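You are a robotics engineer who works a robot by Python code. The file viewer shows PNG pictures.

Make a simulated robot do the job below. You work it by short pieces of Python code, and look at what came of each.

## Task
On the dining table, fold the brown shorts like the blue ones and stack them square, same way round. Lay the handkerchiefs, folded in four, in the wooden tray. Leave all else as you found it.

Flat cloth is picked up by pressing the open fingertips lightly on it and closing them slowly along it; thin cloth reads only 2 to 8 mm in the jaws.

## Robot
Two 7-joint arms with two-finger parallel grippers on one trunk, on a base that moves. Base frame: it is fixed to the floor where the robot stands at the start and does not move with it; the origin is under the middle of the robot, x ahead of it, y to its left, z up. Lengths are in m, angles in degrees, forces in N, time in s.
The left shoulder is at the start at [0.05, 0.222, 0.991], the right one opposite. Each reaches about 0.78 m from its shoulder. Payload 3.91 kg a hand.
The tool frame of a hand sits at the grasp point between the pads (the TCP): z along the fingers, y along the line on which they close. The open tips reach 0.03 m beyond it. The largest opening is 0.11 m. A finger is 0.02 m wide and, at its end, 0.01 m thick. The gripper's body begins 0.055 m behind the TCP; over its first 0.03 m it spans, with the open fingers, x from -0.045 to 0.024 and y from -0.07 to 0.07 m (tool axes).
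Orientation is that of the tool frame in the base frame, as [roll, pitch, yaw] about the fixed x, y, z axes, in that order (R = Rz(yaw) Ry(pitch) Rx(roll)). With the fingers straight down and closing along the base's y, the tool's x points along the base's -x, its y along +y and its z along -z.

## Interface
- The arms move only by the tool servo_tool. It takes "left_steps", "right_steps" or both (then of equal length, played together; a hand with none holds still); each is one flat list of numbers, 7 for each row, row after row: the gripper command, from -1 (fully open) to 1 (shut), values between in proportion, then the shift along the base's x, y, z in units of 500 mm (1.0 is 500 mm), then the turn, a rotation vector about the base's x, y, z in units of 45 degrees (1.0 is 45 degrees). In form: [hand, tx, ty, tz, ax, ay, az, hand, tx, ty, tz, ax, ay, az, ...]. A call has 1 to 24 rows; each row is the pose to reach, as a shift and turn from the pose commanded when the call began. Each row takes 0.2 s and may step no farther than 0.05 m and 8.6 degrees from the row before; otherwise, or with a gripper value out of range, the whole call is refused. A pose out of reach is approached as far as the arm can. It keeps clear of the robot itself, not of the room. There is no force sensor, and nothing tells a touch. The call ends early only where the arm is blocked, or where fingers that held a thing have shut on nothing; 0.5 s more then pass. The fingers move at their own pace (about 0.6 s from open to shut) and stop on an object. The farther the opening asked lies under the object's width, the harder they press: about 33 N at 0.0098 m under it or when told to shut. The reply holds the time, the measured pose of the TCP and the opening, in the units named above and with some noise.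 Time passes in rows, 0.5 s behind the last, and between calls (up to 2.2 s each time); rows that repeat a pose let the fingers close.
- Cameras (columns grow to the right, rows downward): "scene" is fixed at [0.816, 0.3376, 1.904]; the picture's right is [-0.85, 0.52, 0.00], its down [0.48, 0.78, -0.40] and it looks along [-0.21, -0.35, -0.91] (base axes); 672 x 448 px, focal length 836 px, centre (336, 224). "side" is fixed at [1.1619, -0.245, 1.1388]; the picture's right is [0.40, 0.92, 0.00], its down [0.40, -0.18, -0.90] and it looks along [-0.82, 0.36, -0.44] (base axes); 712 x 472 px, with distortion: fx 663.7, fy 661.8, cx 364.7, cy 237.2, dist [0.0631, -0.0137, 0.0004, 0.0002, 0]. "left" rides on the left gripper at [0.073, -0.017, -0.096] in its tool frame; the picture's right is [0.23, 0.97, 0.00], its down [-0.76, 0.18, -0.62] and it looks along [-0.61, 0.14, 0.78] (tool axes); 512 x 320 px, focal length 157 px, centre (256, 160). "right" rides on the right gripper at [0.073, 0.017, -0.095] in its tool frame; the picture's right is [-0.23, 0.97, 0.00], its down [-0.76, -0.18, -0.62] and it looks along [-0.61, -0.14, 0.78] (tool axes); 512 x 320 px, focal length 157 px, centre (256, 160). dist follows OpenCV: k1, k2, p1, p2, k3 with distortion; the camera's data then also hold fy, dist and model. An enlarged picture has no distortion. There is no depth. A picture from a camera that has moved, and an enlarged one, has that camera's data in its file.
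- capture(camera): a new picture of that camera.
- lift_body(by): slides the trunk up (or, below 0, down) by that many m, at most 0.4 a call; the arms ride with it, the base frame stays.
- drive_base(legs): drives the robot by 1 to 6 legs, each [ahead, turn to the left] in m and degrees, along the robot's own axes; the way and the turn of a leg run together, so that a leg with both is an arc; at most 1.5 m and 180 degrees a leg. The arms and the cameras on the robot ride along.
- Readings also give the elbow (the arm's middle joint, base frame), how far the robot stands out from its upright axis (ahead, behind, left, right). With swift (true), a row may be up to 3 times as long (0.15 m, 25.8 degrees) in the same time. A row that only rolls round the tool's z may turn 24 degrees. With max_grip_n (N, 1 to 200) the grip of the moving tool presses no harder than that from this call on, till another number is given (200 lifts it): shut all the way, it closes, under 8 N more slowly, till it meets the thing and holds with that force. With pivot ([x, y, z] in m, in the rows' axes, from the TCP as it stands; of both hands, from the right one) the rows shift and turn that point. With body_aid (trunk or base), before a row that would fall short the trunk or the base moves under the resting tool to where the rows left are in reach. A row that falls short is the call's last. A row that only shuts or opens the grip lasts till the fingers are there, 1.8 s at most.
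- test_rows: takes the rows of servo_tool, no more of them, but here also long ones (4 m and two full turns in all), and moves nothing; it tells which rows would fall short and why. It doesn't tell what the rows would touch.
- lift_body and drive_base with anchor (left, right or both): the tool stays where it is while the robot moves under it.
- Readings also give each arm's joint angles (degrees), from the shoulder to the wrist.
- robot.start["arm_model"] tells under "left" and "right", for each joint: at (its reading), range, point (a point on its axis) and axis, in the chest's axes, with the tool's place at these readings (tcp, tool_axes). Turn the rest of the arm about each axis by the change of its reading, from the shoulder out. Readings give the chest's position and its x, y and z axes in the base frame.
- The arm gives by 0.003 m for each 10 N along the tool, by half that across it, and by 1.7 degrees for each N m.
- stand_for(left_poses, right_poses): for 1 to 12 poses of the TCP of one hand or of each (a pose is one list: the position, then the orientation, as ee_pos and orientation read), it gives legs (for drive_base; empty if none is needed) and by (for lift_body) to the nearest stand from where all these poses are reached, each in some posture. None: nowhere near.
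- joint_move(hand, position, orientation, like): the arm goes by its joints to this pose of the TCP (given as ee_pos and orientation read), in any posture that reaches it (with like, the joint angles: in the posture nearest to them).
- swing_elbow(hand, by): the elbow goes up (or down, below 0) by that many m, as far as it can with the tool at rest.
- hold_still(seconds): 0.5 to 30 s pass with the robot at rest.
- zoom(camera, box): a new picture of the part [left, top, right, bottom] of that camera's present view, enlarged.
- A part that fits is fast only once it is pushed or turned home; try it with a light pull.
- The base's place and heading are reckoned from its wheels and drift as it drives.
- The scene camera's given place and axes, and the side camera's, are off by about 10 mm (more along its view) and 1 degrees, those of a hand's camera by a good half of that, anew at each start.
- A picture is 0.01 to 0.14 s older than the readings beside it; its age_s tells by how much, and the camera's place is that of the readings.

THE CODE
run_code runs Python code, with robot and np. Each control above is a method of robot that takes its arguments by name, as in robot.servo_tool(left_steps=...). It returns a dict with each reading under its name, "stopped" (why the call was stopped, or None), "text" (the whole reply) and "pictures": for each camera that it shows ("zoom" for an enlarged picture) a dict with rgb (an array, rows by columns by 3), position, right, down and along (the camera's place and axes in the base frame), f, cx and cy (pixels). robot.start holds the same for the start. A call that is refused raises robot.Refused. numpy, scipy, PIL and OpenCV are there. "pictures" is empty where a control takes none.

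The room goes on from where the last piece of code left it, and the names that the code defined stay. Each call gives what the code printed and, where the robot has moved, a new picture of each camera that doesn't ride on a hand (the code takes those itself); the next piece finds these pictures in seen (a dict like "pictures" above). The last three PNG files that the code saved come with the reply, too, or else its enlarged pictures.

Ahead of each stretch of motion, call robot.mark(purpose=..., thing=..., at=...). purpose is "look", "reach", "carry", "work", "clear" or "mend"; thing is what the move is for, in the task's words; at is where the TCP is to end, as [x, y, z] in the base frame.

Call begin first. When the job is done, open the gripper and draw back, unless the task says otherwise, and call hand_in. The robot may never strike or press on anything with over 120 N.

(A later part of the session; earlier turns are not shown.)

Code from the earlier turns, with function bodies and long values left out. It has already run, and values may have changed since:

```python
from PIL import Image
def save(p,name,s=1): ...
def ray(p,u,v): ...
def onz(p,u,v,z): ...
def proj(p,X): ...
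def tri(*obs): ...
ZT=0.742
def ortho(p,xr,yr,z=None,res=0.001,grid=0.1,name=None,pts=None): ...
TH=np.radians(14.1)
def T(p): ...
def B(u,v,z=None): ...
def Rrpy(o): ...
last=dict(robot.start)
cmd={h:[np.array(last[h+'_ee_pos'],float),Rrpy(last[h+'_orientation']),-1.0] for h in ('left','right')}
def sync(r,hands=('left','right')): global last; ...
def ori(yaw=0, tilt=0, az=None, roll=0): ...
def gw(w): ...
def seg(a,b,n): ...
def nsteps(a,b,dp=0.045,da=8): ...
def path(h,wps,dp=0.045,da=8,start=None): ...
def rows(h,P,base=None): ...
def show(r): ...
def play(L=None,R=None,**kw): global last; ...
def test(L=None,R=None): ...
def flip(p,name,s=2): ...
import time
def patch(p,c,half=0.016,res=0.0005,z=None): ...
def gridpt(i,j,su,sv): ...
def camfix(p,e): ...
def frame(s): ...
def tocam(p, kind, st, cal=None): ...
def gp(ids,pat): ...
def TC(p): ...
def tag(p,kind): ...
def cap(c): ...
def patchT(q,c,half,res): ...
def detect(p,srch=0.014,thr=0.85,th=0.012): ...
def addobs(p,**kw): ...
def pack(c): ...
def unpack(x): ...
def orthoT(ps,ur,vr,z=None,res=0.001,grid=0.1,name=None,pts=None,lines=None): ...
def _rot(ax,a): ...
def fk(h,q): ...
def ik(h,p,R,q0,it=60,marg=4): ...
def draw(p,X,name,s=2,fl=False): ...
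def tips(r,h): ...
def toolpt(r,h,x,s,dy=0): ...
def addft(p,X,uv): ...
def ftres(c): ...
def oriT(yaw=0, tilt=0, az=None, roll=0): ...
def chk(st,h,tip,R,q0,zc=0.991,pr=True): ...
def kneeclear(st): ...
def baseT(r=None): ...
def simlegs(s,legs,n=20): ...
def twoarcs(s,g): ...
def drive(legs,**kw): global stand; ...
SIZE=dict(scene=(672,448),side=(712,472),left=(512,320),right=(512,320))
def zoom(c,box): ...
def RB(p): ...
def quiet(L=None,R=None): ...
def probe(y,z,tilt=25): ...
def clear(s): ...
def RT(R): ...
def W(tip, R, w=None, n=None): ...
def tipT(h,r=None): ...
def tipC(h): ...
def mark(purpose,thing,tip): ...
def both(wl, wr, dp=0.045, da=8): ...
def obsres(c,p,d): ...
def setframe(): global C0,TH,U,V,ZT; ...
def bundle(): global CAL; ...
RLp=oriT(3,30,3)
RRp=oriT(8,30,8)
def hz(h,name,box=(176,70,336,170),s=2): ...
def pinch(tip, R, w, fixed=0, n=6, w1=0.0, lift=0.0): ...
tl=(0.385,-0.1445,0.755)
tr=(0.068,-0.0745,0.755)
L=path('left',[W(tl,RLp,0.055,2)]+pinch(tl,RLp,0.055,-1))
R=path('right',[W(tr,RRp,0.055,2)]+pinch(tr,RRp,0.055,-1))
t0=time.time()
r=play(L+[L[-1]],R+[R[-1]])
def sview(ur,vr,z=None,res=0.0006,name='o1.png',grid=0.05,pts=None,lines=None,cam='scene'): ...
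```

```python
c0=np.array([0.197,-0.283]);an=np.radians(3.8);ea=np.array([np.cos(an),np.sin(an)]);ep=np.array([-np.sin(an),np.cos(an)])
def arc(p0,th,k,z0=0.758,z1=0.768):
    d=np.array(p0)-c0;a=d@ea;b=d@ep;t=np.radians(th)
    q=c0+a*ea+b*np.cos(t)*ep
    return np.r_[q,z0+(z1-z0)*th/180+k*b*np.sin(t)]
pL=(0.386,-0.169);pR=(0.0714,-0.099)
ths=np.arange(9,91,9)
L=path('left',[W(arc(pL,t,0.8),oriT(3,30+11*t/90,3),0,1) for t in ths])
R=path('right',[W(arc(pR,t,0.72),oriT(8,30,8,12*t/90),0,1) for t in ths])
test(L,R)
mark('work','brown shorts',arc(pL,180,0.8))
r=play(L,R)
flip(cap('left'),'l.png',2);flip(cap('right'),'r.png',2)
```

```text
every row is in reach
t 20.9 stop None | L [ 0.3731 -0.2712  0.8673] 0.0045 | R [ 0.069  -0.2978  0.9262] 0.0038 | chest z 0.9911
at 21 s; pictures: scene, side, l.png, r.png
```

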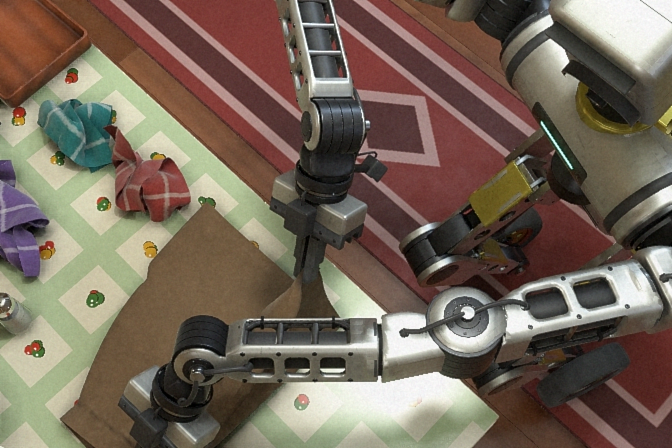

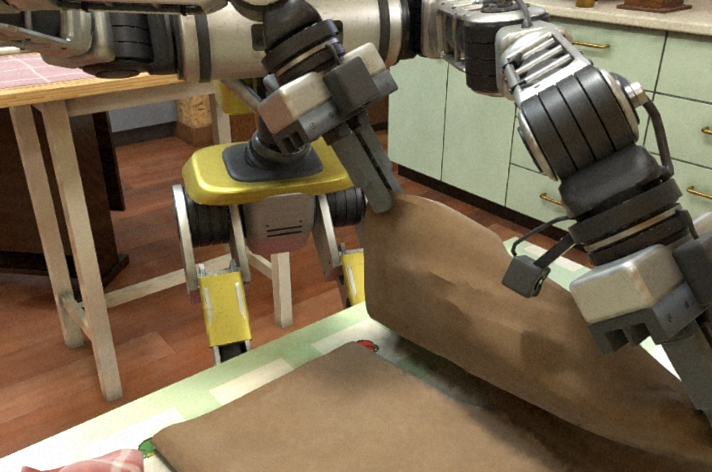

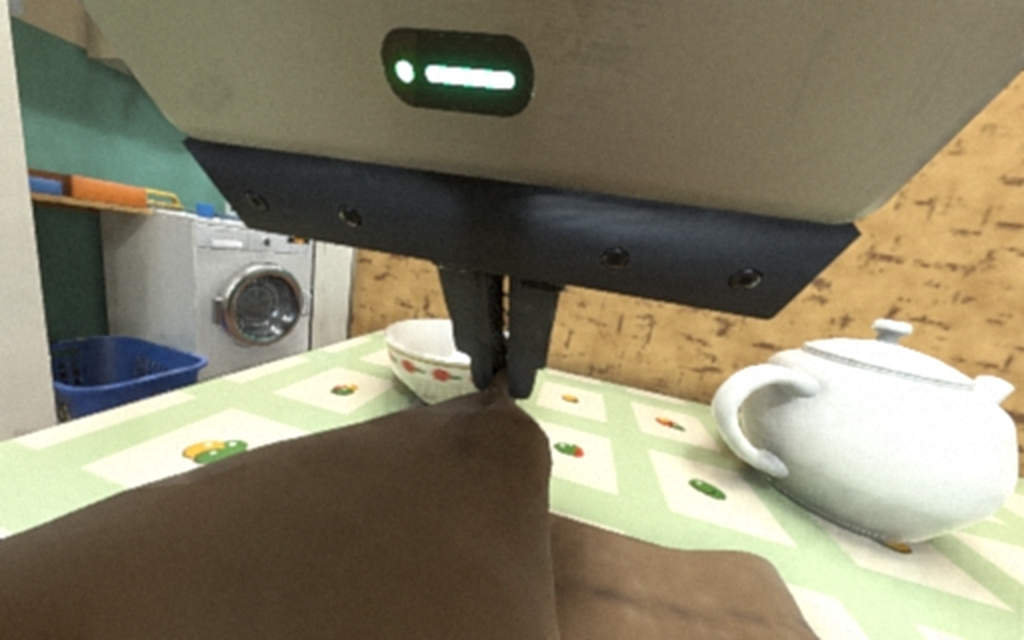

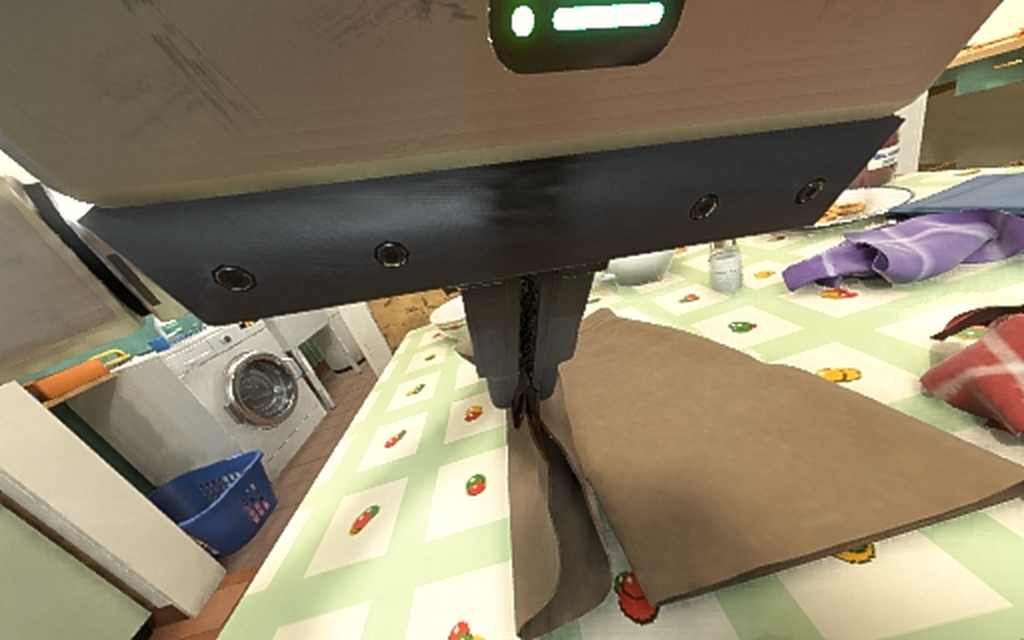

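```python
r=drive([[0,-27.0]],anchor='both');print(r['text'])
for h in('left','right'):print(h,tipT(h))
R5=cap('right');L5=cap('left')
for p in [R5,L5]:
    d=addobs(p,srch=0.014,thr=0.8);print(len(d),np.median(d[:,6:],0) if len(d) else '')
bundle();print(baseT())
for h in('left','right'):print(h,tipT(h))
sview((-0.02,0.48),(-0.62,0.0));
```

```text
t 26.3 stop None | L [ 0.3737 -0.2691  0.8666] 0.0045 | R [ 0.0698 -0.2962  0.9258] 0.0038 | chest z 0.9904
[ -0.348   -0.1271 -46.8994] [0.63, 0.29, 0.5, 0.29]
time: 26.3
left_ee_pos: [0.9518, 0.0944, 0.8666]
left_orientation: [-179.9, 40.8, -161.6]
left_width: 0.0045
left_joint angles: [103.0, 50.4, -106.7, 77.8, 58.9, -77.1, 82.2]
left_elbow: [0.662, 0.287, 1.031]
right_ee_pos: [0.6658, -0.0119, 0.9258]
right_orientation: [166.3, 31.1, -163.6]
right_width: 0.0038
right_joint angles: [106.3, -0.6, -90.5, 84.5, -81.5, 58.1, -144.3]
right_elbow: [0.401, -0.303, 1.074]
trunk travel left (down, up): [-0.232, 0.25]
robot x, y, heading: [0.2182, 0.0409, -31.6]
stands out: [0.63, 0.29, 0.5, 0.29]
chest position: [0.2191, 0.0425, 0.9904]
chest axes: [[0.8531, -0.5218, 0.0], [0.5218, 0.8531, 0.0], [0.0, 0.0, 1.0]]
left [ 0.3933 -0.2681  0.8439]
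right [ 0.0847 -0.2888  0.9008]
55 [0.002 0.002]
17 [0.001  0.0025]
n 1123 rms 1.17 pat [0.108  0.1096 0.0763 0.076  0.749 ] C0 [0.5199 0.2562] TH 15.5
scene [ -8.8  -1.4 -12.2] [-0.17 -0.59 -0.94]; side [ 2.4  1.1 -3.4] [-0.29  0.1  -0.07]; left [-1.3  4.8  1.4] [-0.04 -0.42 -0.84]; right [ 1.9  6.8 10.2] [-0.17  0.3   0.39]; 
[ -0.3483  -0.1268 -47.0952]
left [ 0.3926 -0.2703  0.8439]
right [ 0.0839 -0.29    0.9008]
at 26 s; pictures: scene, side, o1.png
```

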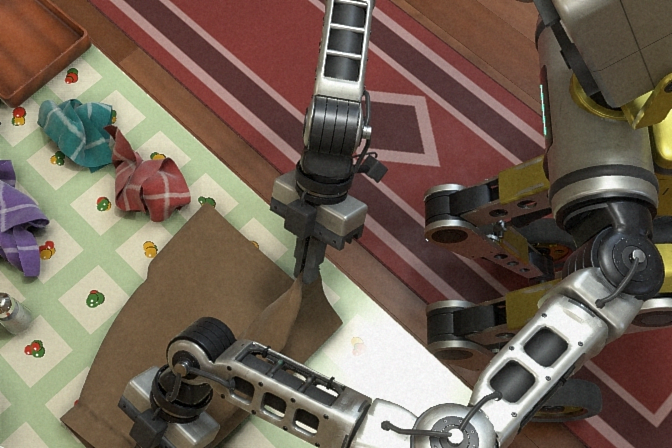

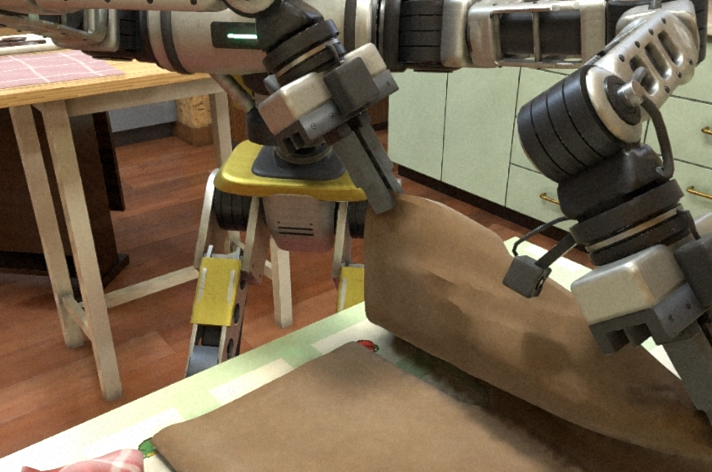

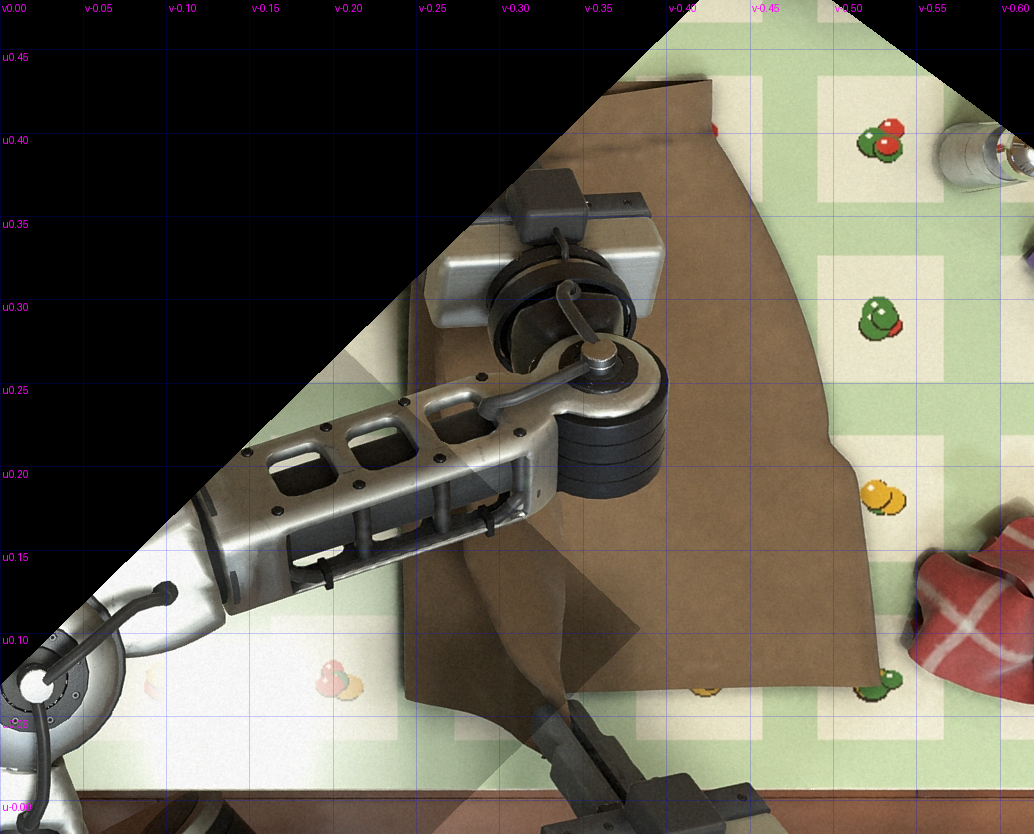

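```python
def arc2(p1,p2,t,z1=0.775):
    a=np.radians(90*t);p1=np.array(p1)
    q=p1[:2]+(np.array(p2)-p1[:2])*np.sin(a)
    return np.r_[q,z1+(p1[2]-z1)*np.cos(a)]
aL=tipT('left');aR=tipT('right');eL=(0.403,-0.381);eR=(0.095,-0.477)
ts=np.arange(1,11)/10
for rl,tlf,rr,yr in[(15,42,40,12),(22,46,50,20),(28,48,55,25)]:
    L=path('left',[W(arc2(aL,eL,t),oriT(3,41+(tlf-41)*t,3,rl*t),0,1) for t in ts])
    R=path('right',[W(arc2(aR,eR,t),oriT(8+(yr-8)*t,30,None,12+(rr-12)*t),0,1) for t in ts])
    print(rl,tlf,rr,yr,quiet(L,R))
```

```text
15 42 40 12 right hand would fall short: row 5, 6, 7, 8, 9, 10 (row 5: joint 7 at its end (1 is at the shoulder); short by 0.007 m and 1.0 degrees; another posture of the arm reaches the last pose; with body_aid the robot looks for a place from which the rows are in reach)
22 46 50 20 left hand would fall short: row 10 (row 10: the arm is stretched; short by 0.012 m and 2.0 degrees; no clear posture reaches the last pose from here; it does with the base 0.1 m ahead and 0.0 to the left; it does with the tool turned by [-22.0, 1.0, -20.0] degrees about the base axes; with body_aid the robot looks for a place from which the rows are in reach)
right hand would fall short: row 5, 6, 7, 8, 9, 10 (row 5: joint 7 at its end (1 is at the shoulder); short by 0.03 m and 4.0 degrees; another posture of the arm reaches the last pose; with body_aid the robot looks for a place from which the rows are in reach)
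28 48 55 25 left hand would fall short: row 9, 10 (row 9: joint 4 at its end (1 is at the shoulder); short by 0.01 m and 2.0 degrees; no clear posture reaches the last pose from here; it does with the base 0.1 m ahead and 0.0 to the left; it does with the tool turned by [-22.0, 4.0, -20.0] degrees about the base axes; with body_aid the robot looks for a place from which the rows are in reach)
right hand would fall short: row 4, 5, 6, 7, 8, 9, 10 (row 4: joint 7 at its end (1 is at the shoulder); short by 0.016 m and 3.0 degrees; the last pose is in reach with the trunk moved by -0.1 m; with body_aid the robot looks for a place from which the rows are in reach)
at 26 s; pictures: scene, side
```

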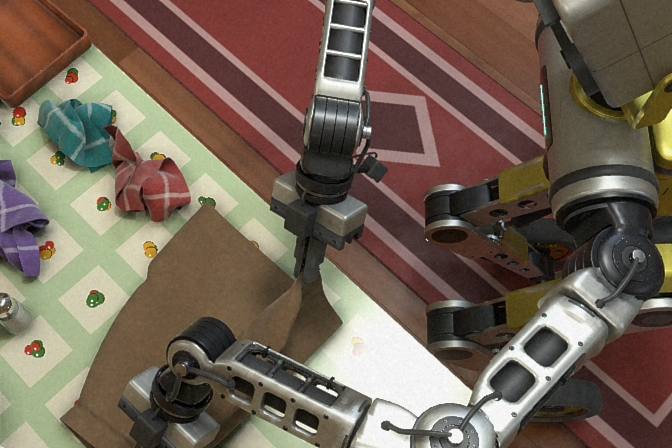

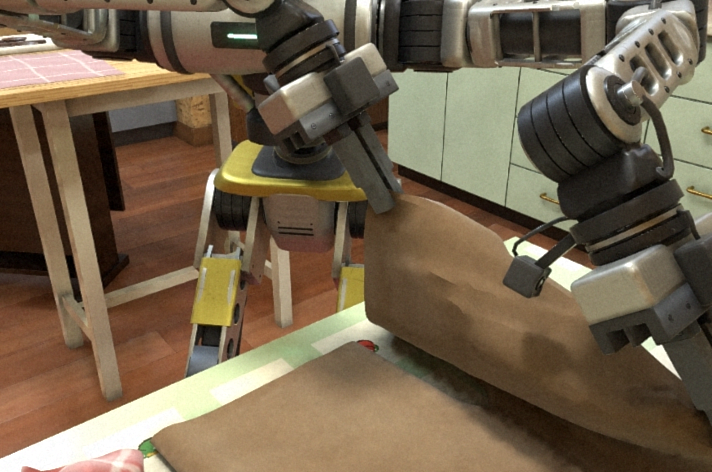

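```python
for rl,tlf,rr,yr,tr_ in[(18,44,40,0,30),(18,44,40,-8,30),(18,44,45,-8,20),(18,44,45,-15,25),(18,44,35,0,15)]:
    L=path('left',[W(arc2(aL,eL,t),oriT(3,41+(tlf-41)*t,3,rl*t),0,1) for t in ts])
    R=path('right',[W(arc2(aR,eR,t),oriT(8+(yr-8)*min(1,1.5*t),30+(tr_-30)*t,None,12+(rr-12)*t),0,1) for t in ts])
    print(rl,tlf,rr,yr,tr_,quiet(L,R)[:200])
```

```text
18 44 40 0 30 left hand would fall short: row 10 (row 10: the arm is stretched; short by 0.004 m and 1.0 degrees; no clear posture reaches the last pose from here; it does with the base 0.1 m ahead and 0.0 to the l
18 44 40 -8 30 left hand would fall short: row 10 (row 10: the arm is stretched; short by 0.004 m and 1.0 degrees; no clear posture reaches the last pose from here; it does with the base 0.1 m ahead and 0.0 to the l
18 44 45 -8 20 left hand would fall short: row 10 (row 10: the arm is stretched; short by 0.004 m and 1.0 degrees; no clear posture reaches the last pose from here; it does with the base 0.1 m ahead and 0.0 to the l
18 44 45 -15 25 left hand would fall short: row 10 (row 10: the arm is stretched; short by 0.004 m and 1.0 degrees; no clear posture reaches the last pose from here; it does with the base 0.1 m ahead and 0.0 to the l
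18 44 35 0 15 left hand would fall short: row 10 (row 10: the arm is stretched; short by 0.004 m and 1.0 degrees; no clear posture reaches the last pose from here; it does with the base 0.1 m ahead and 0.0 to the l
at 26 s; pictures: scene, side
```

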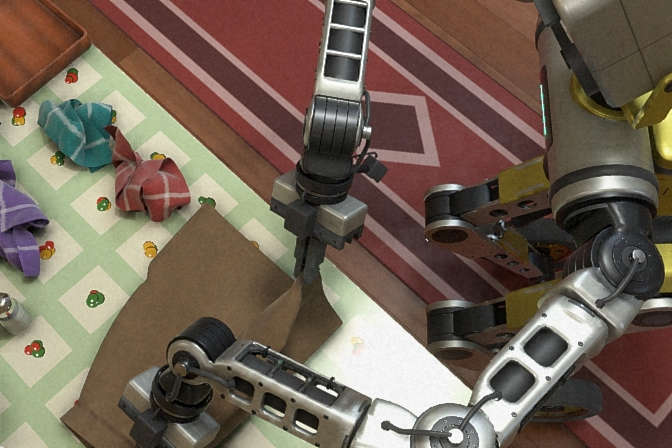

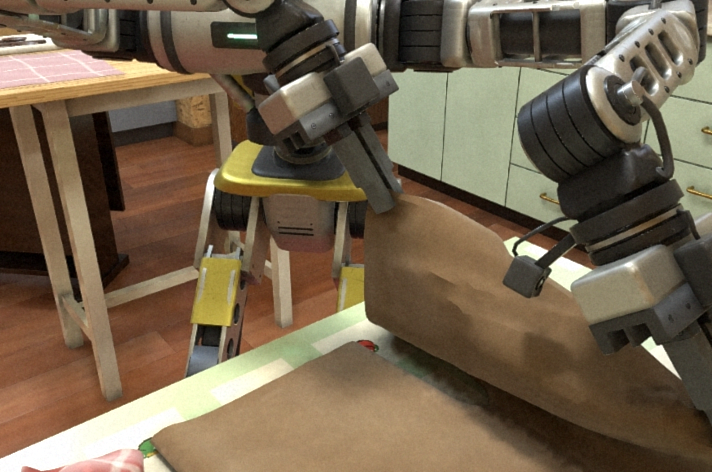

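```python
L=path('left',[W(arc2(aL,eL,t),oriT(3,41+3*t,3,14*t),0,1) for t in ts])
R=path('right',[W(arc2(aR,eR,t,0.778),oriT(8+(-4-8)*min(1,1.5*t),30-4*t,None,12+(36-12)*t),0,1) for t in ts])
txt=quiet(L,R);print(txt)
if 'every row' in txt:
    r=play(L,R)
    flip(cap('left'),'l.png',2);flip(cap('right'),'r.png',2)
    sview((-0.02,0.48),(-0.62,-0.15));
```

```text
right hand would fall short: row 9, 10 (row 9: joint 7 at its end (1 is at the shoulder); short by 0.009 m and 1.0 degrees; another posture of the arm reaches the last pose; with body_aid the robot looks for a place from which the rows are in reach)
at 26 s; pictures: scene, side
```

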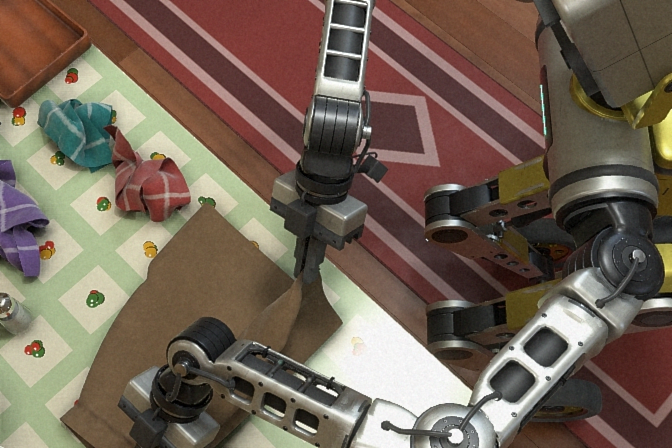

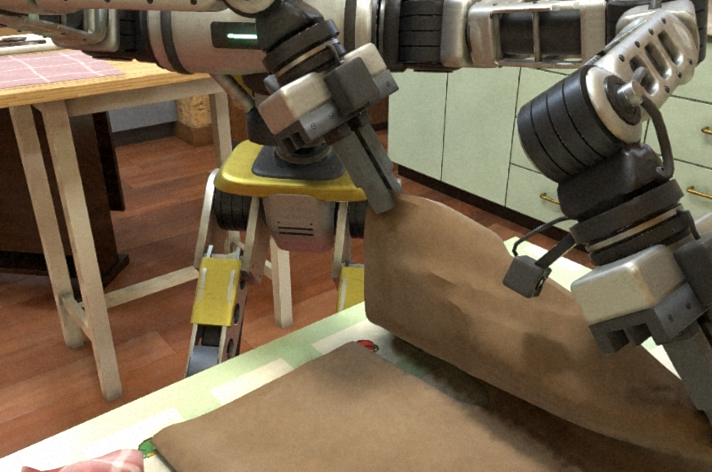

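```python
R=path('right',[W(arc2(aR,eR,t,0.778),oriT(8+(-12-8)*min(1,1.3*t),30-4*t,None,12+(36-12)*t),0,1) for t in ts])
txt=quiet(L,R);print(txt)
if 'every row' in txt:
    r=play(L,R)
    flip(cap('left'),'l.png',2);flip(cap('right'),'r.png',2)
    sview((-0.02,0.48),(-0.62,-0.15));
```

```text
every row is in reach
t 28.7 stop None | L [ 0.3816 -0.3876  0.7961] 0.0043 | R [ 0.082  -0.4905  0.8015] 0.0038 | chest z 0.9904
at 29 s; pictures: scene, side, l.png, r.png, o1.png
```

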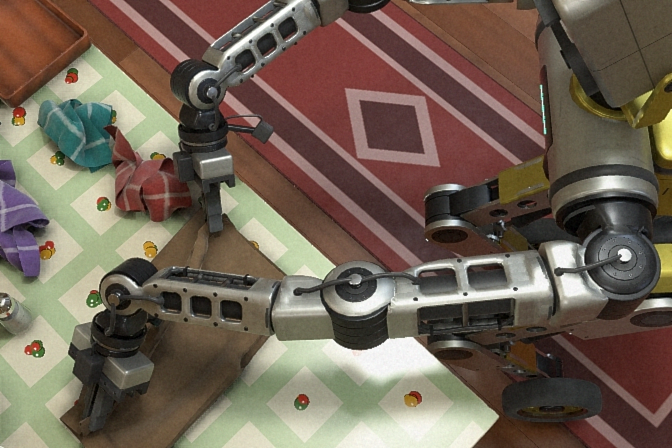

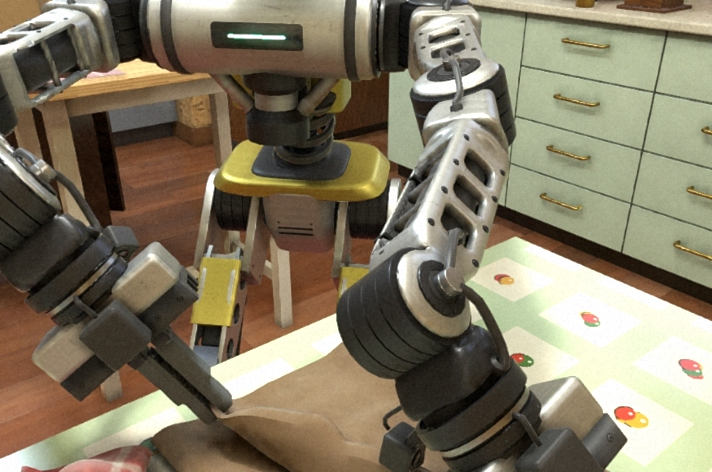

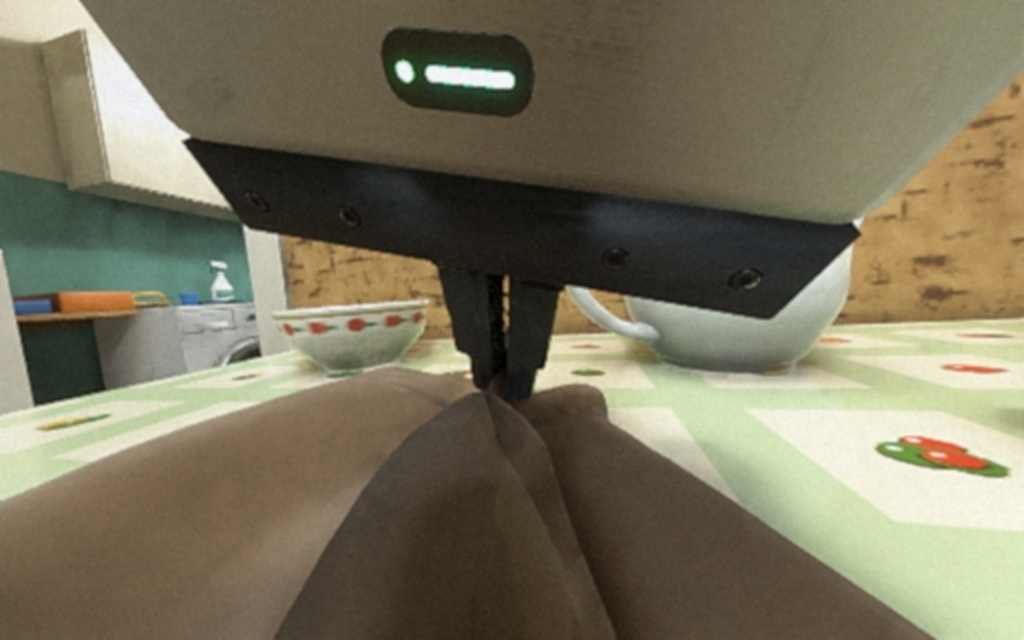

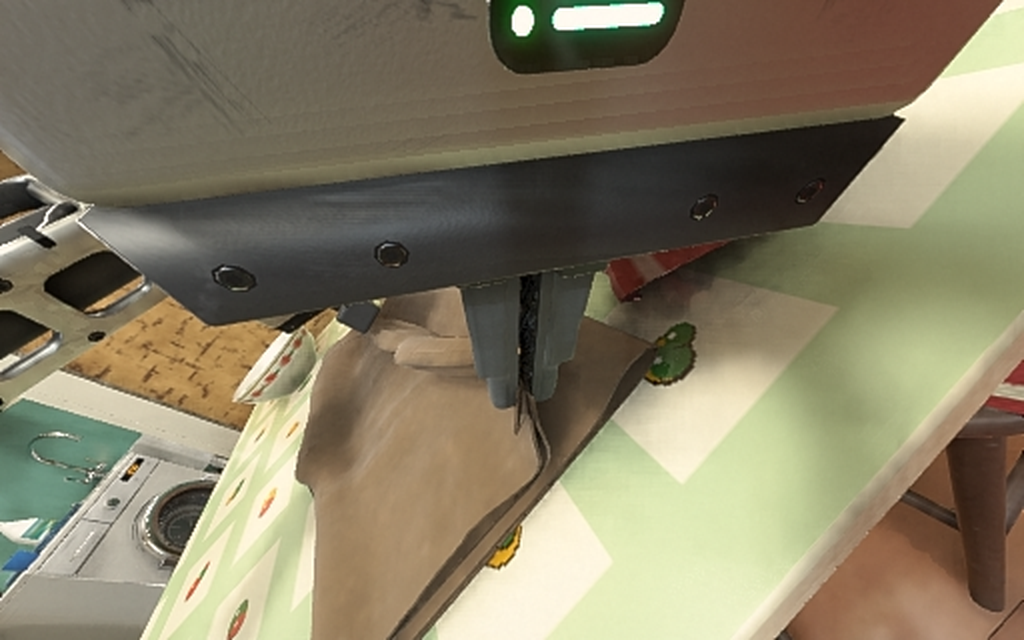

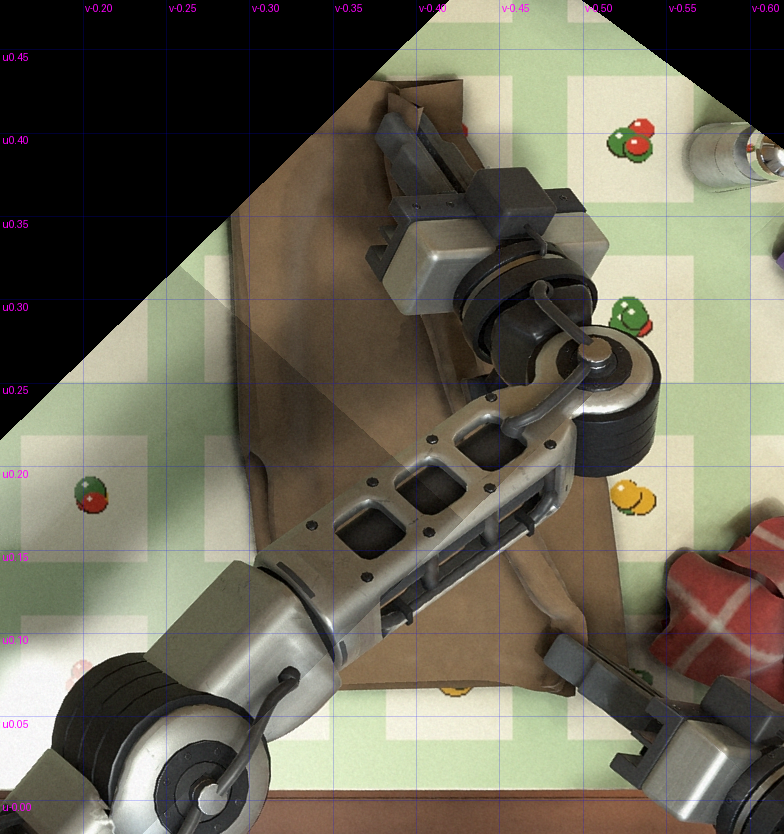

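```python
mark('clear','brown shorts',(0.33,-0.42,0.90))
L=path('left',[W((0.402,-0.392,0.778),oriT(3,44,3,10),0.025,2),W((0.40,-0.425,0.783),oriT(3,44,3,2),0.04,3),W((0.39,-0.45,0.80),oriT(3,44,3,-3),0.045,2),W((0.33,-0.42,0.90),oriT(-10,25),0.06,5)])
R=path('right',[W((0.095,-0.487,0.783),oriT(-12,26,None,33),0.025,2),W((0.095,-0.517,0.79),oriT(-12,26,None,25),0.04,3),W((0.09,-0.54,0.81),oriT(-12,26,None,20),0.045,2),W((0.05,-0.62,0.92),oriT(-10,15,None,5),0.06,5)])
txt=quiet(L,R);print(txt)
if 'every row' in txt:
    r=play(L,R)
    flip(cap('left'),'l.png',2);flip(cap('right'),'r.png',2)
    sview((-0.02,0.48),(-0.62,-0.15));
```

```text
right hand would fall short: row 9, 10, 11, 12 (row 9: joint 7 at its end (1 is at the shoulder); short by 0.017 m and 2.0 degrees; another posture of the arm reaches the last pose; with body_aid the robot looks for a place from which the rows are in reach)
at 29 s; pictures: scene, side
```

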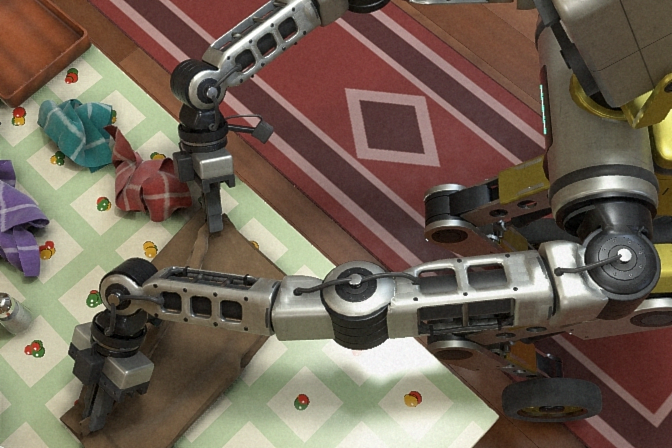

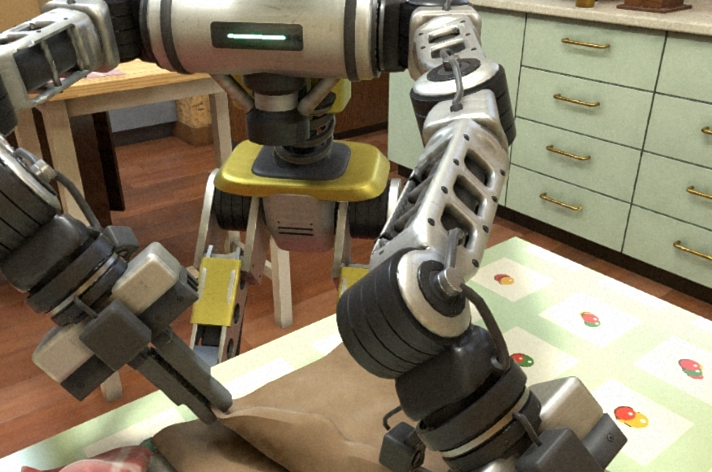

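```python
L=path('left',[W((0.402,-0.392,0.778),oriT(3,44,3,10),0.025,2),W((0.40,-0.425,0.783),oriT(3,44,3,2),0.04,3),W((0.39,-0.45,0.80),oriT(3,44,3,-3),0.045,2),W((0.36,-0.43,0.86),oriT(-15,35,0),0.06,3),W((0.22,-0.14,0.90),oriT(-75,5,0),0.06,9)])
R=path('right',[W((0.095,-0.487,0.783),oriT(-12,26,None,33),0.025,2),W((0.095,-0.517,0.79),oriT(-18,26,None,25),0.04,3),W((0.09,-0.54,0.81),oriT(-25,26,None,20),0.045,2),W((0.08,-0.56,0.86),oriT(-40,20,None,10),0.06,3),W((0.06,-0.62,0.90),oriT(-85,10,-40),0.06,9)])
txt=quiet(L,R);print(txt)
if 'every row' in txt:
    r=play(L,R)
    flip(cap('left'),'l.png',2);flip(cap('right'),'r.png',2)
    sview((-0.02,0.48),(-0.62,-0.15));
```

```text
right hand would fall short: row 19 (row 19: the arm is stretched; short by 0.008 m and 4.0 degrees; the last pose is in reach with the trunk moved by 0.05 m; with body_aid the robot looks for a place from which the rows are in reach)
at 29 s; pictures: scene, side
```

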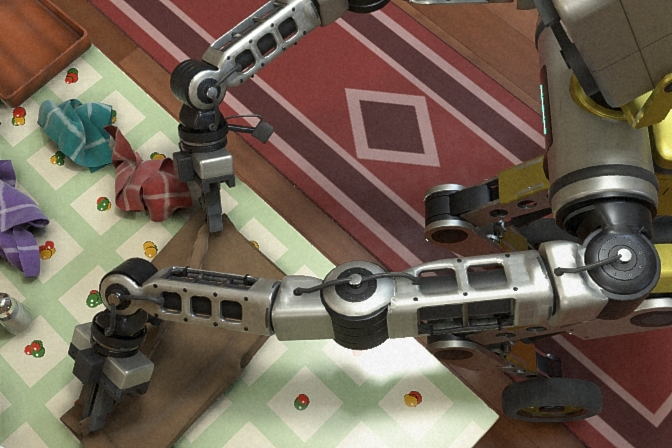

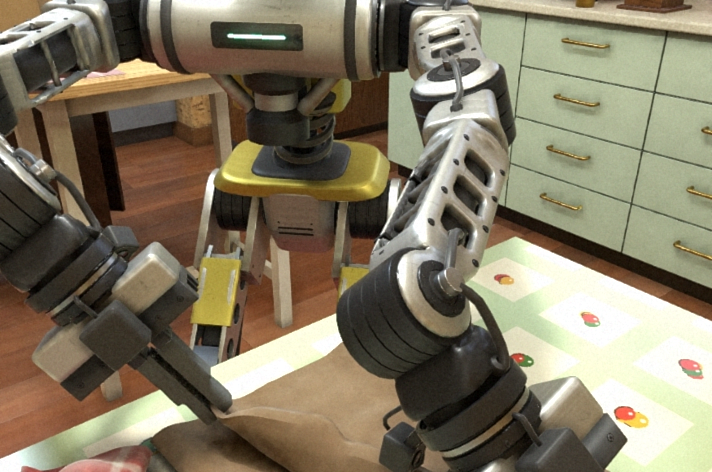

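```python
R=path('right',[W((0.095,-0.487,0.783),oriT(-12,26,None,33),0.025,2),W((0.095,-0.517,0.79),oriT(-18,26,None,25),0.04,3),W((0.09,-0.54,0.81),oriT(-25,26,None,20),0.045,2),W((0.08,-0.56,0.86),oriT(-40,20,None,10),0.06,3),W((-0.01,-0.62,0.90),oriT(-95,10,-40),0.06,9)])
txt=quiet(L,R);print(txt)
if 'every row' in txt:
    r=play(L,R)
    flip(cap('left'),'l.png',2);flip(cap('right'),'r.png',2)
    sview((-0.02,0.48),(-0.62,-0.15));
```

```text
every row is in reach
t 32.9 stop None | L [ 0.2167 -0.1396  0.9299] 0.0605 | R [-0.0142 -0.6163  0.9296] 0.0598 | chest z 0.9898
at 33 s; pictures: scene, side, l.png, r.png, o1.png
```

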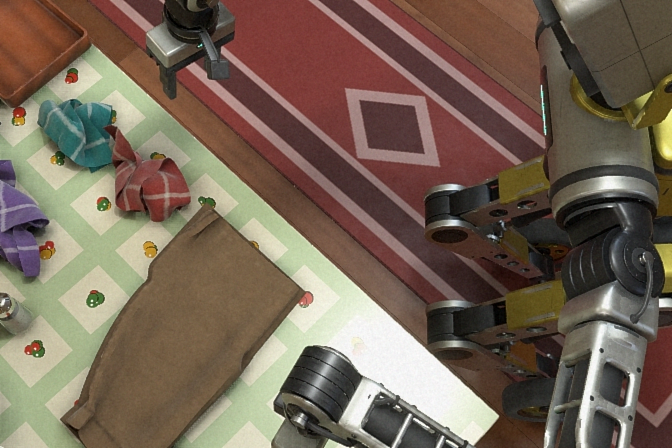

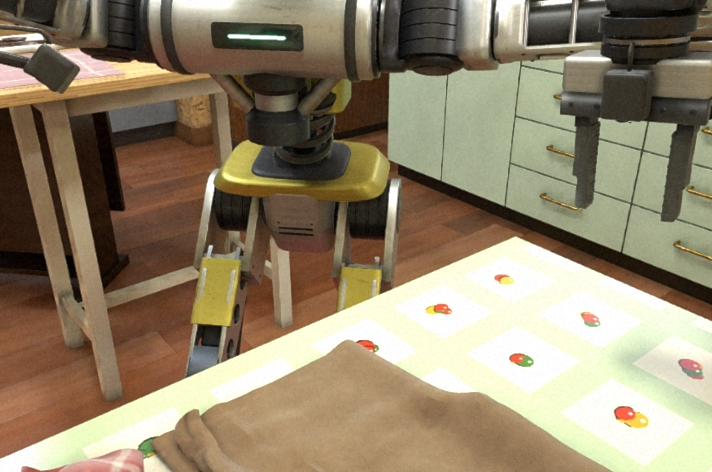

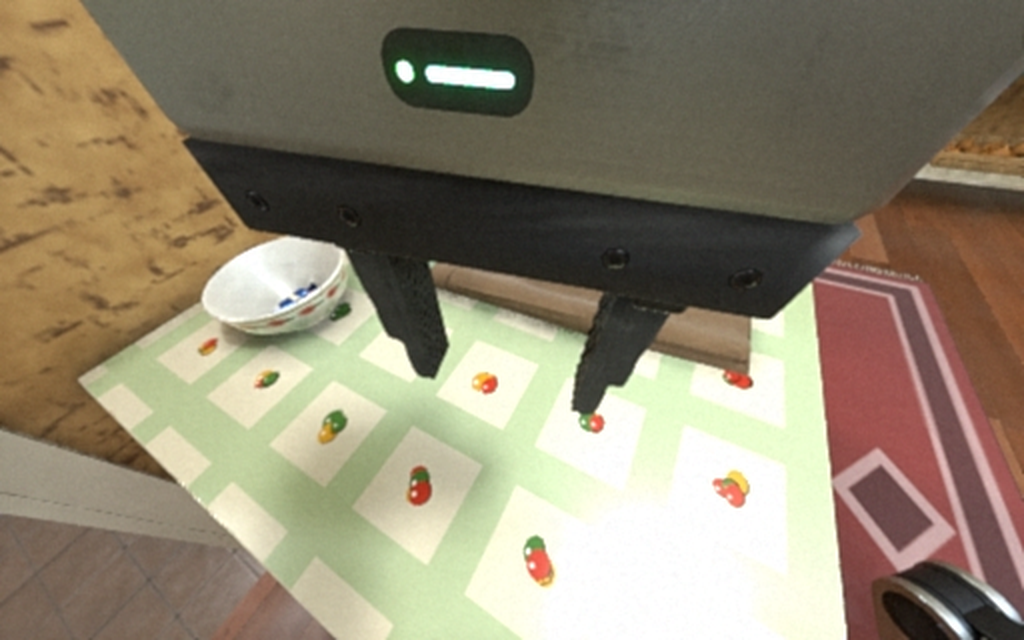

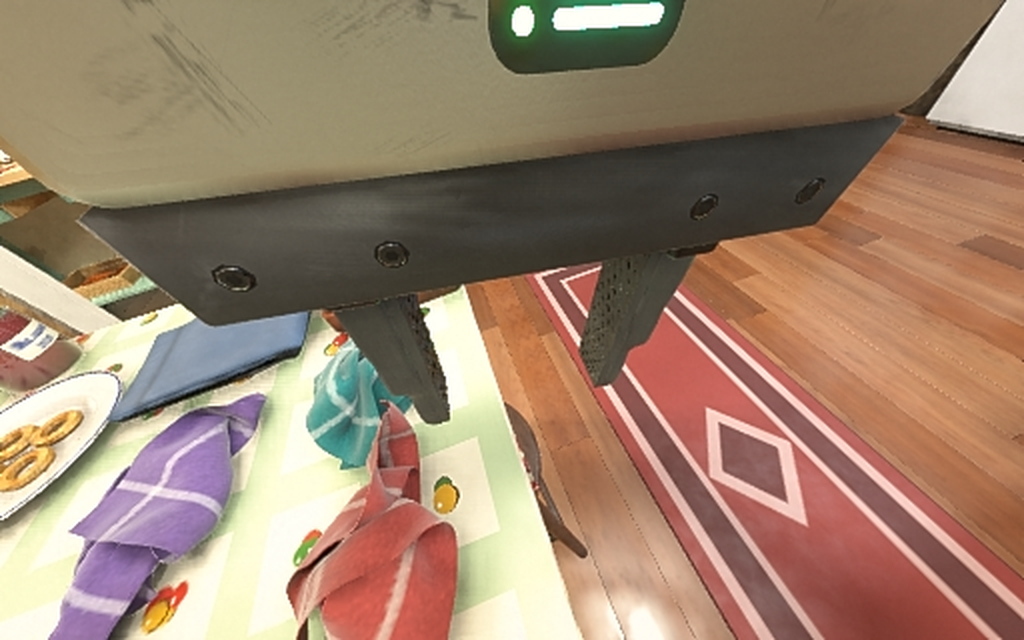

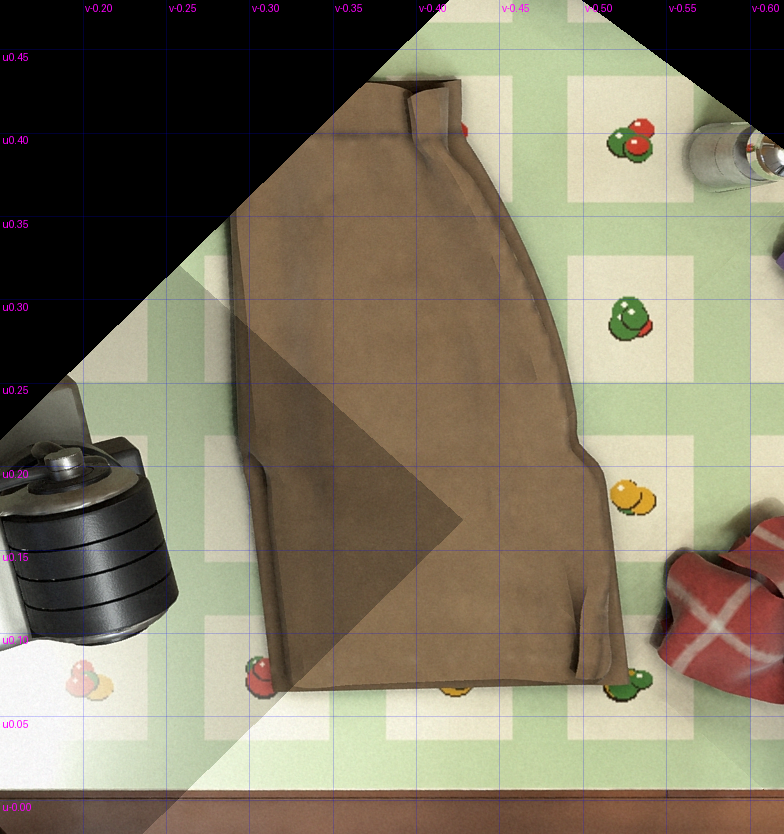

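```python
a=zoom('side',[130,380,270,472]);b=zoom('scene',[40,365,152,440]);c=zoom('scene',[150,190,262,265])
Image.fromarray(np.vstack([np.hstack([b['rgb'],c['rgb']])])).save('a.png');save(a,'b.png',1.3)
L6=cap('left');R6=cap('right')
for p in (L6,R6,cap('side'),cap('scene')):print(len(addobs(p,srch=0.008)))
bundle()
hz('left','l.png',(120,130,310,200),2.5);
```

```text
33
12
26
33
n 1331 rms 1.11 pat [0.1079 0.1096 0.0762 0.076  0.7491] C0 [0.5194 0.2562] TH 15.52
scene [ -8.2  -0.  -11.4] [-0.11 -0.6  -0.97]; side [ 3.4  2.6 -1.1] [-0.16  0.04  0.05]; left [-1.   4.9  0.9] [-0.06 -0.4  -0.79]; right [1.9 6.7 9.8] [-0.16  0.34  0.37];
at 33 s; pictures: a.png, b.png, l.png
```

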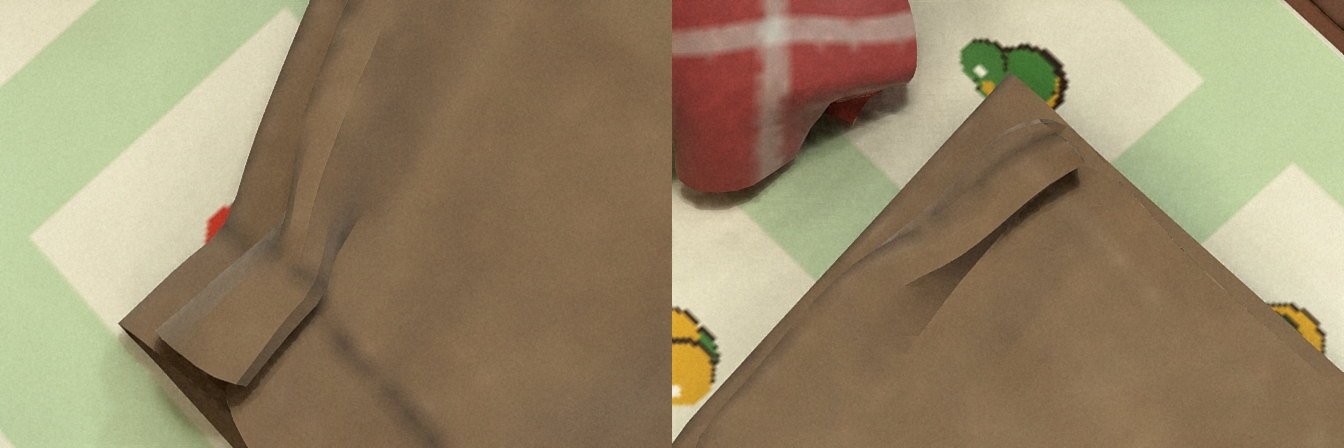

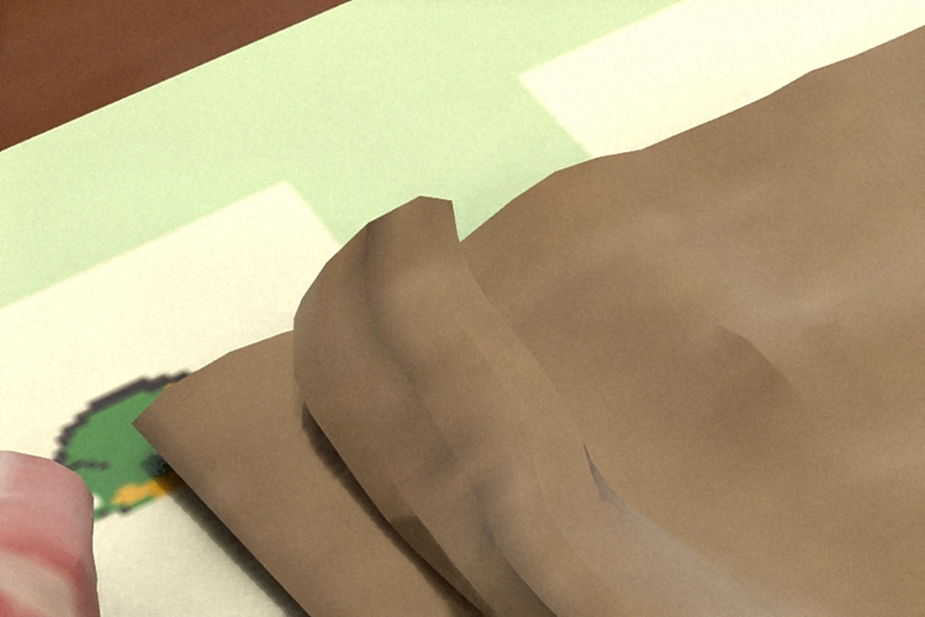

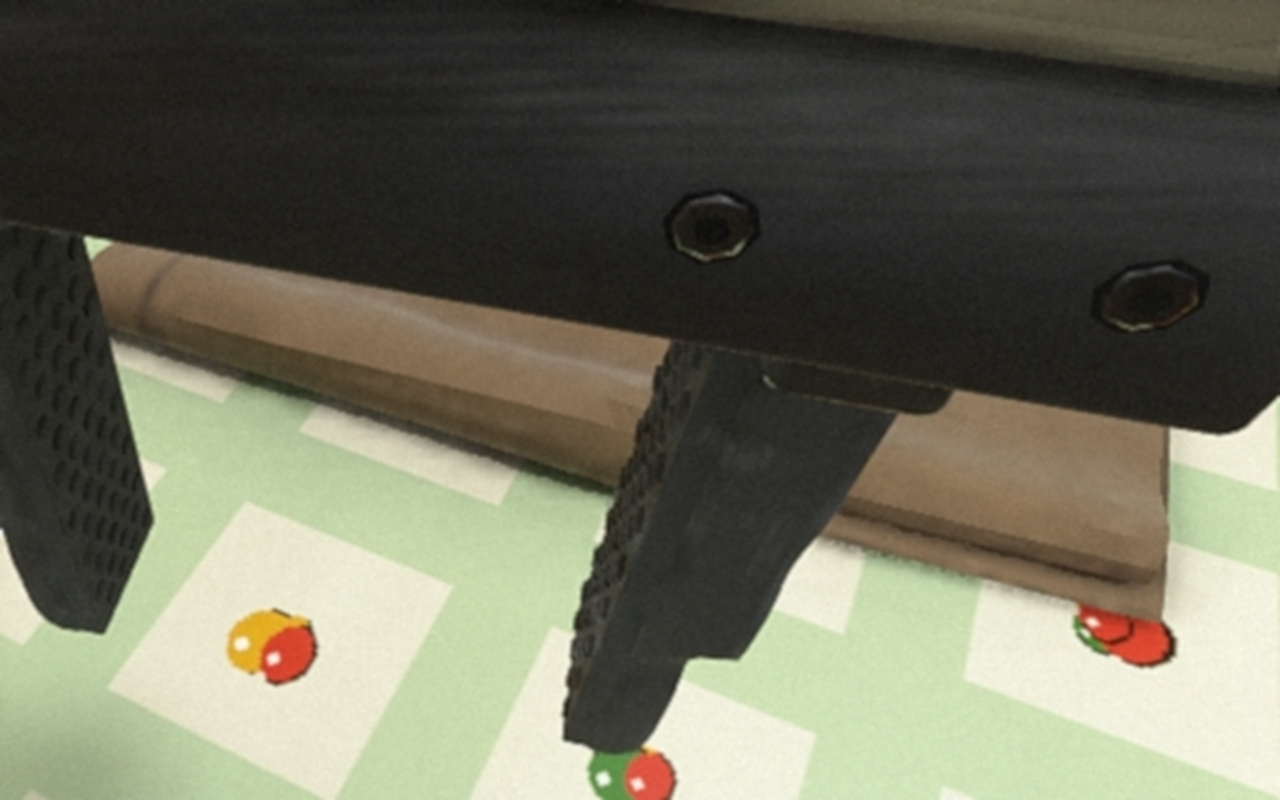

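```python
def baseT(r=None):
    r=r or last;t=T(r['chest position']);return np.array([t[0],t[1],r['robot x, y, heading'][2]-np.degrees(TH)])
s=baseT();print(s)
for hd in(-4,-8,-12):
    st=(s[0],s[1],hd);print(hd)
    q=np.array(last['left_joint angles'])
    for tip,R in[((0.22,-0.14,0.9),oriT(-75,5,0)),((0.22,-0.34,0.76),oriT(-89,35)),((0.20,-0.34,1.0),oriT(-89,35,None)),]: q,e,W_=chk(st,'left',tip,R,q)
    q=np.array(last['right_joint angles'])
    for tip,R in[((0.22,-0.475,0.76),oriT(-89,0)),((0.18,-0.475,1.0),oriT(-89,0))]: q,e,W_=chk(st,'right',tip,R,q)
```

```text
[ -0.3465  -0.1256 -47.1207]
-4
left [ 0.22 -0.14  0.9 ] err 0.0002 [106.   3. -93.  49.  99. -95. -25.] elbow [0.01 0.07 1.07] wrist [ 0.2  -0.14  1.12] ext 0.550
left [ 0.22 -0.34  0.76] err 0.0023 [ 84. -19. -88.  17. 113. -64. -57.] elbow [-0.02 -0.04  0.96] wrist [ 0.22 -0.21  0.94] ext 0.585
left [ 0.2  -0.34  1.  ] err 0.0117 [111. -19. -90.  16. 128. -81. -46.] elbow [-0.03 -0.04  1.09] wrist [ 0.19 -0.21  1.18] ext 0.586
right [ 0.22  -0.475  0.76 ] err 0.0001 [  98.   33. -112.   51.  -74.   81.  -79.] elbow [-0.06 -0.51  1.02] wrist [ 0.22 -0.48  0.98] ext 0.546
right [ 0.18  -0.475  1.   ] err 0.0002 [ 121.   30. -108.   45.  -70.  108.  -82.] elbow [-0.09 -0.5   1.12] wrist [ 0.18 -0.48  1.22] ext 0.557
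-8
left [ 0.22 -0.14  0.9 ] err 0.0002 [106.  10. -93.  57.  99. -95. -21.] elbow [0.02 0.08 1.07] wrist [ 0.2  -0.14  1.12] ext 0.535
left [ 0.22 -0.34  0.76] err 0.0002 [ 82.  -7. -82.  34. 103. -62. -47.] elbow [ 0.01 -0.01  0.95] wrist [ 0.22 -0.21  0.94] ext 0.572
left [ 0.2  -0.34  1.  ] err 0.0002 [108. -15. -75.  19. 110. -84. -43.] elbow [-0.01 -0.04  1.08] wrist [ 0.2  -0.21  1.18] ext 0.584
right [ 0.22  -0.475  0.76 ] err 0.0001 [  96.   24. -110.   42.  -73.   82.  -83.] elbow [-0.07 -0.49  1.01] wrist [ 0.22 -0.48  0.98] ext 0.561
right [ 0.18  -0.475  1.   ] err 0.0001 [ 119.   22. -107.   35.  -69.  108.  -86.] elbow [-0.09 -0.48  1.12] wrist [ 0.18 -0.48  1.22] ext 0.570
-12
left [ 0.22 -0.14  0.9 ] err 0.0000 [107.  17. -94.  63.  99. -96. -17.] elbow [0.04 0.09 1.07] wrist [ 0.2  -0.14  1.12] ext 0.520
left [ 0.22 -0.34  0.76] err 0.0001 [ 82.   2. -84.  45. 102. -60. -40.] elbow [0.04 0.01 0.95] wrist [ 0.22 -0.21  0.94] ext 0.557
left [ 0.2  -0.34  1.  ] err 0.0003 [106.  -3. -76.  36. 109. -82. -34.] elbow [ 0.02 -0.01  1.08] wrist [ 0.2  -0.21  1.18] ext 0.570
right [ 0.22  -0.475  0.76 ] err 0.0001 [  94.   14. -109.   29.  -72.   84.  -89.] elbow [-0.07 -0.47  1.  ] wrist [ 0.22 -0.48  0.98] ext 0.577
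right [ 0.18  -0.475  1.   ] err 0.0002 [ 116.   10. -107.   19.  -70.  110.  -94.] elbow [-0.09 -0.44  1.11] wrist [ 0.18 -0.47  1.22] ext 0.584
at 33 s; pictures: none, as the robot has not moved
```

```python
mark('reach','brown shorts',(0.22,-0.34,0.80))
r=drive([[0,37.5]],anchor='both')
for p in [cap('right'),cap('left')]:
    d=addobs(p,srch=0.014,thr=0.8);print(len(d),np.median(d[:,6:],0) if len(d) else '')
bundle();print(baseT())
RLm=oriT(-89,32);RRm=oriT(-89,0)
L,R=both([W((0.22,-0.338,0.80),RLm,0.07)],[W((0.222,-0.473,0.80),RRm,0.07)])
txt=quiet(L,R);print(txt)
if 'every row' in txt:
    r=play(L,R)
    L7=cap('left');R7=cap('right');flip(L7,'l.png',2);flip(R7,'r.png',2)
```

```text
t 38.8 stop None | L [ 0.2174 -0.145   0.93  ] 0.0605 | R [-0.0173 -0.6196  0.9299] 0.0598 | chest z 0.9906
[ -0.3466  -0.1256 -10.1207] [0.62, 0.29, 0.33, 0.57]
11 [-0.002  0.   ]
40 [ 0.     -0.0025]
n 1436 rms 1.12 pat [0.1079 0.1096 0.0762 0.076  0.7492] C0 [0.5201 0.2546] TH 15.41
scene [ -7.9   0.1 -11.1] [-0.11 -0.61 -0.98]; side [ 3.4  2.5 -0.7] [-0.16  0.04  0.05]; left [-0.8  5.   0.9] [-0.03 -0.43 -0.79]; right [1.9 6.8 9.8] [-0.14  0.35  0.37]; 
[ -0.3467  -0.1246 -10.0084]
every row is in reach
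t 41.1 stop None | L [ 0.2198 -0.3222  0.8255] 0.0704 | R [ 0.2223 -0.4726  0.8298] 0.0688 | chest z 0.9915
at 41 s; pictures: scene, side, l.png, r.png
```

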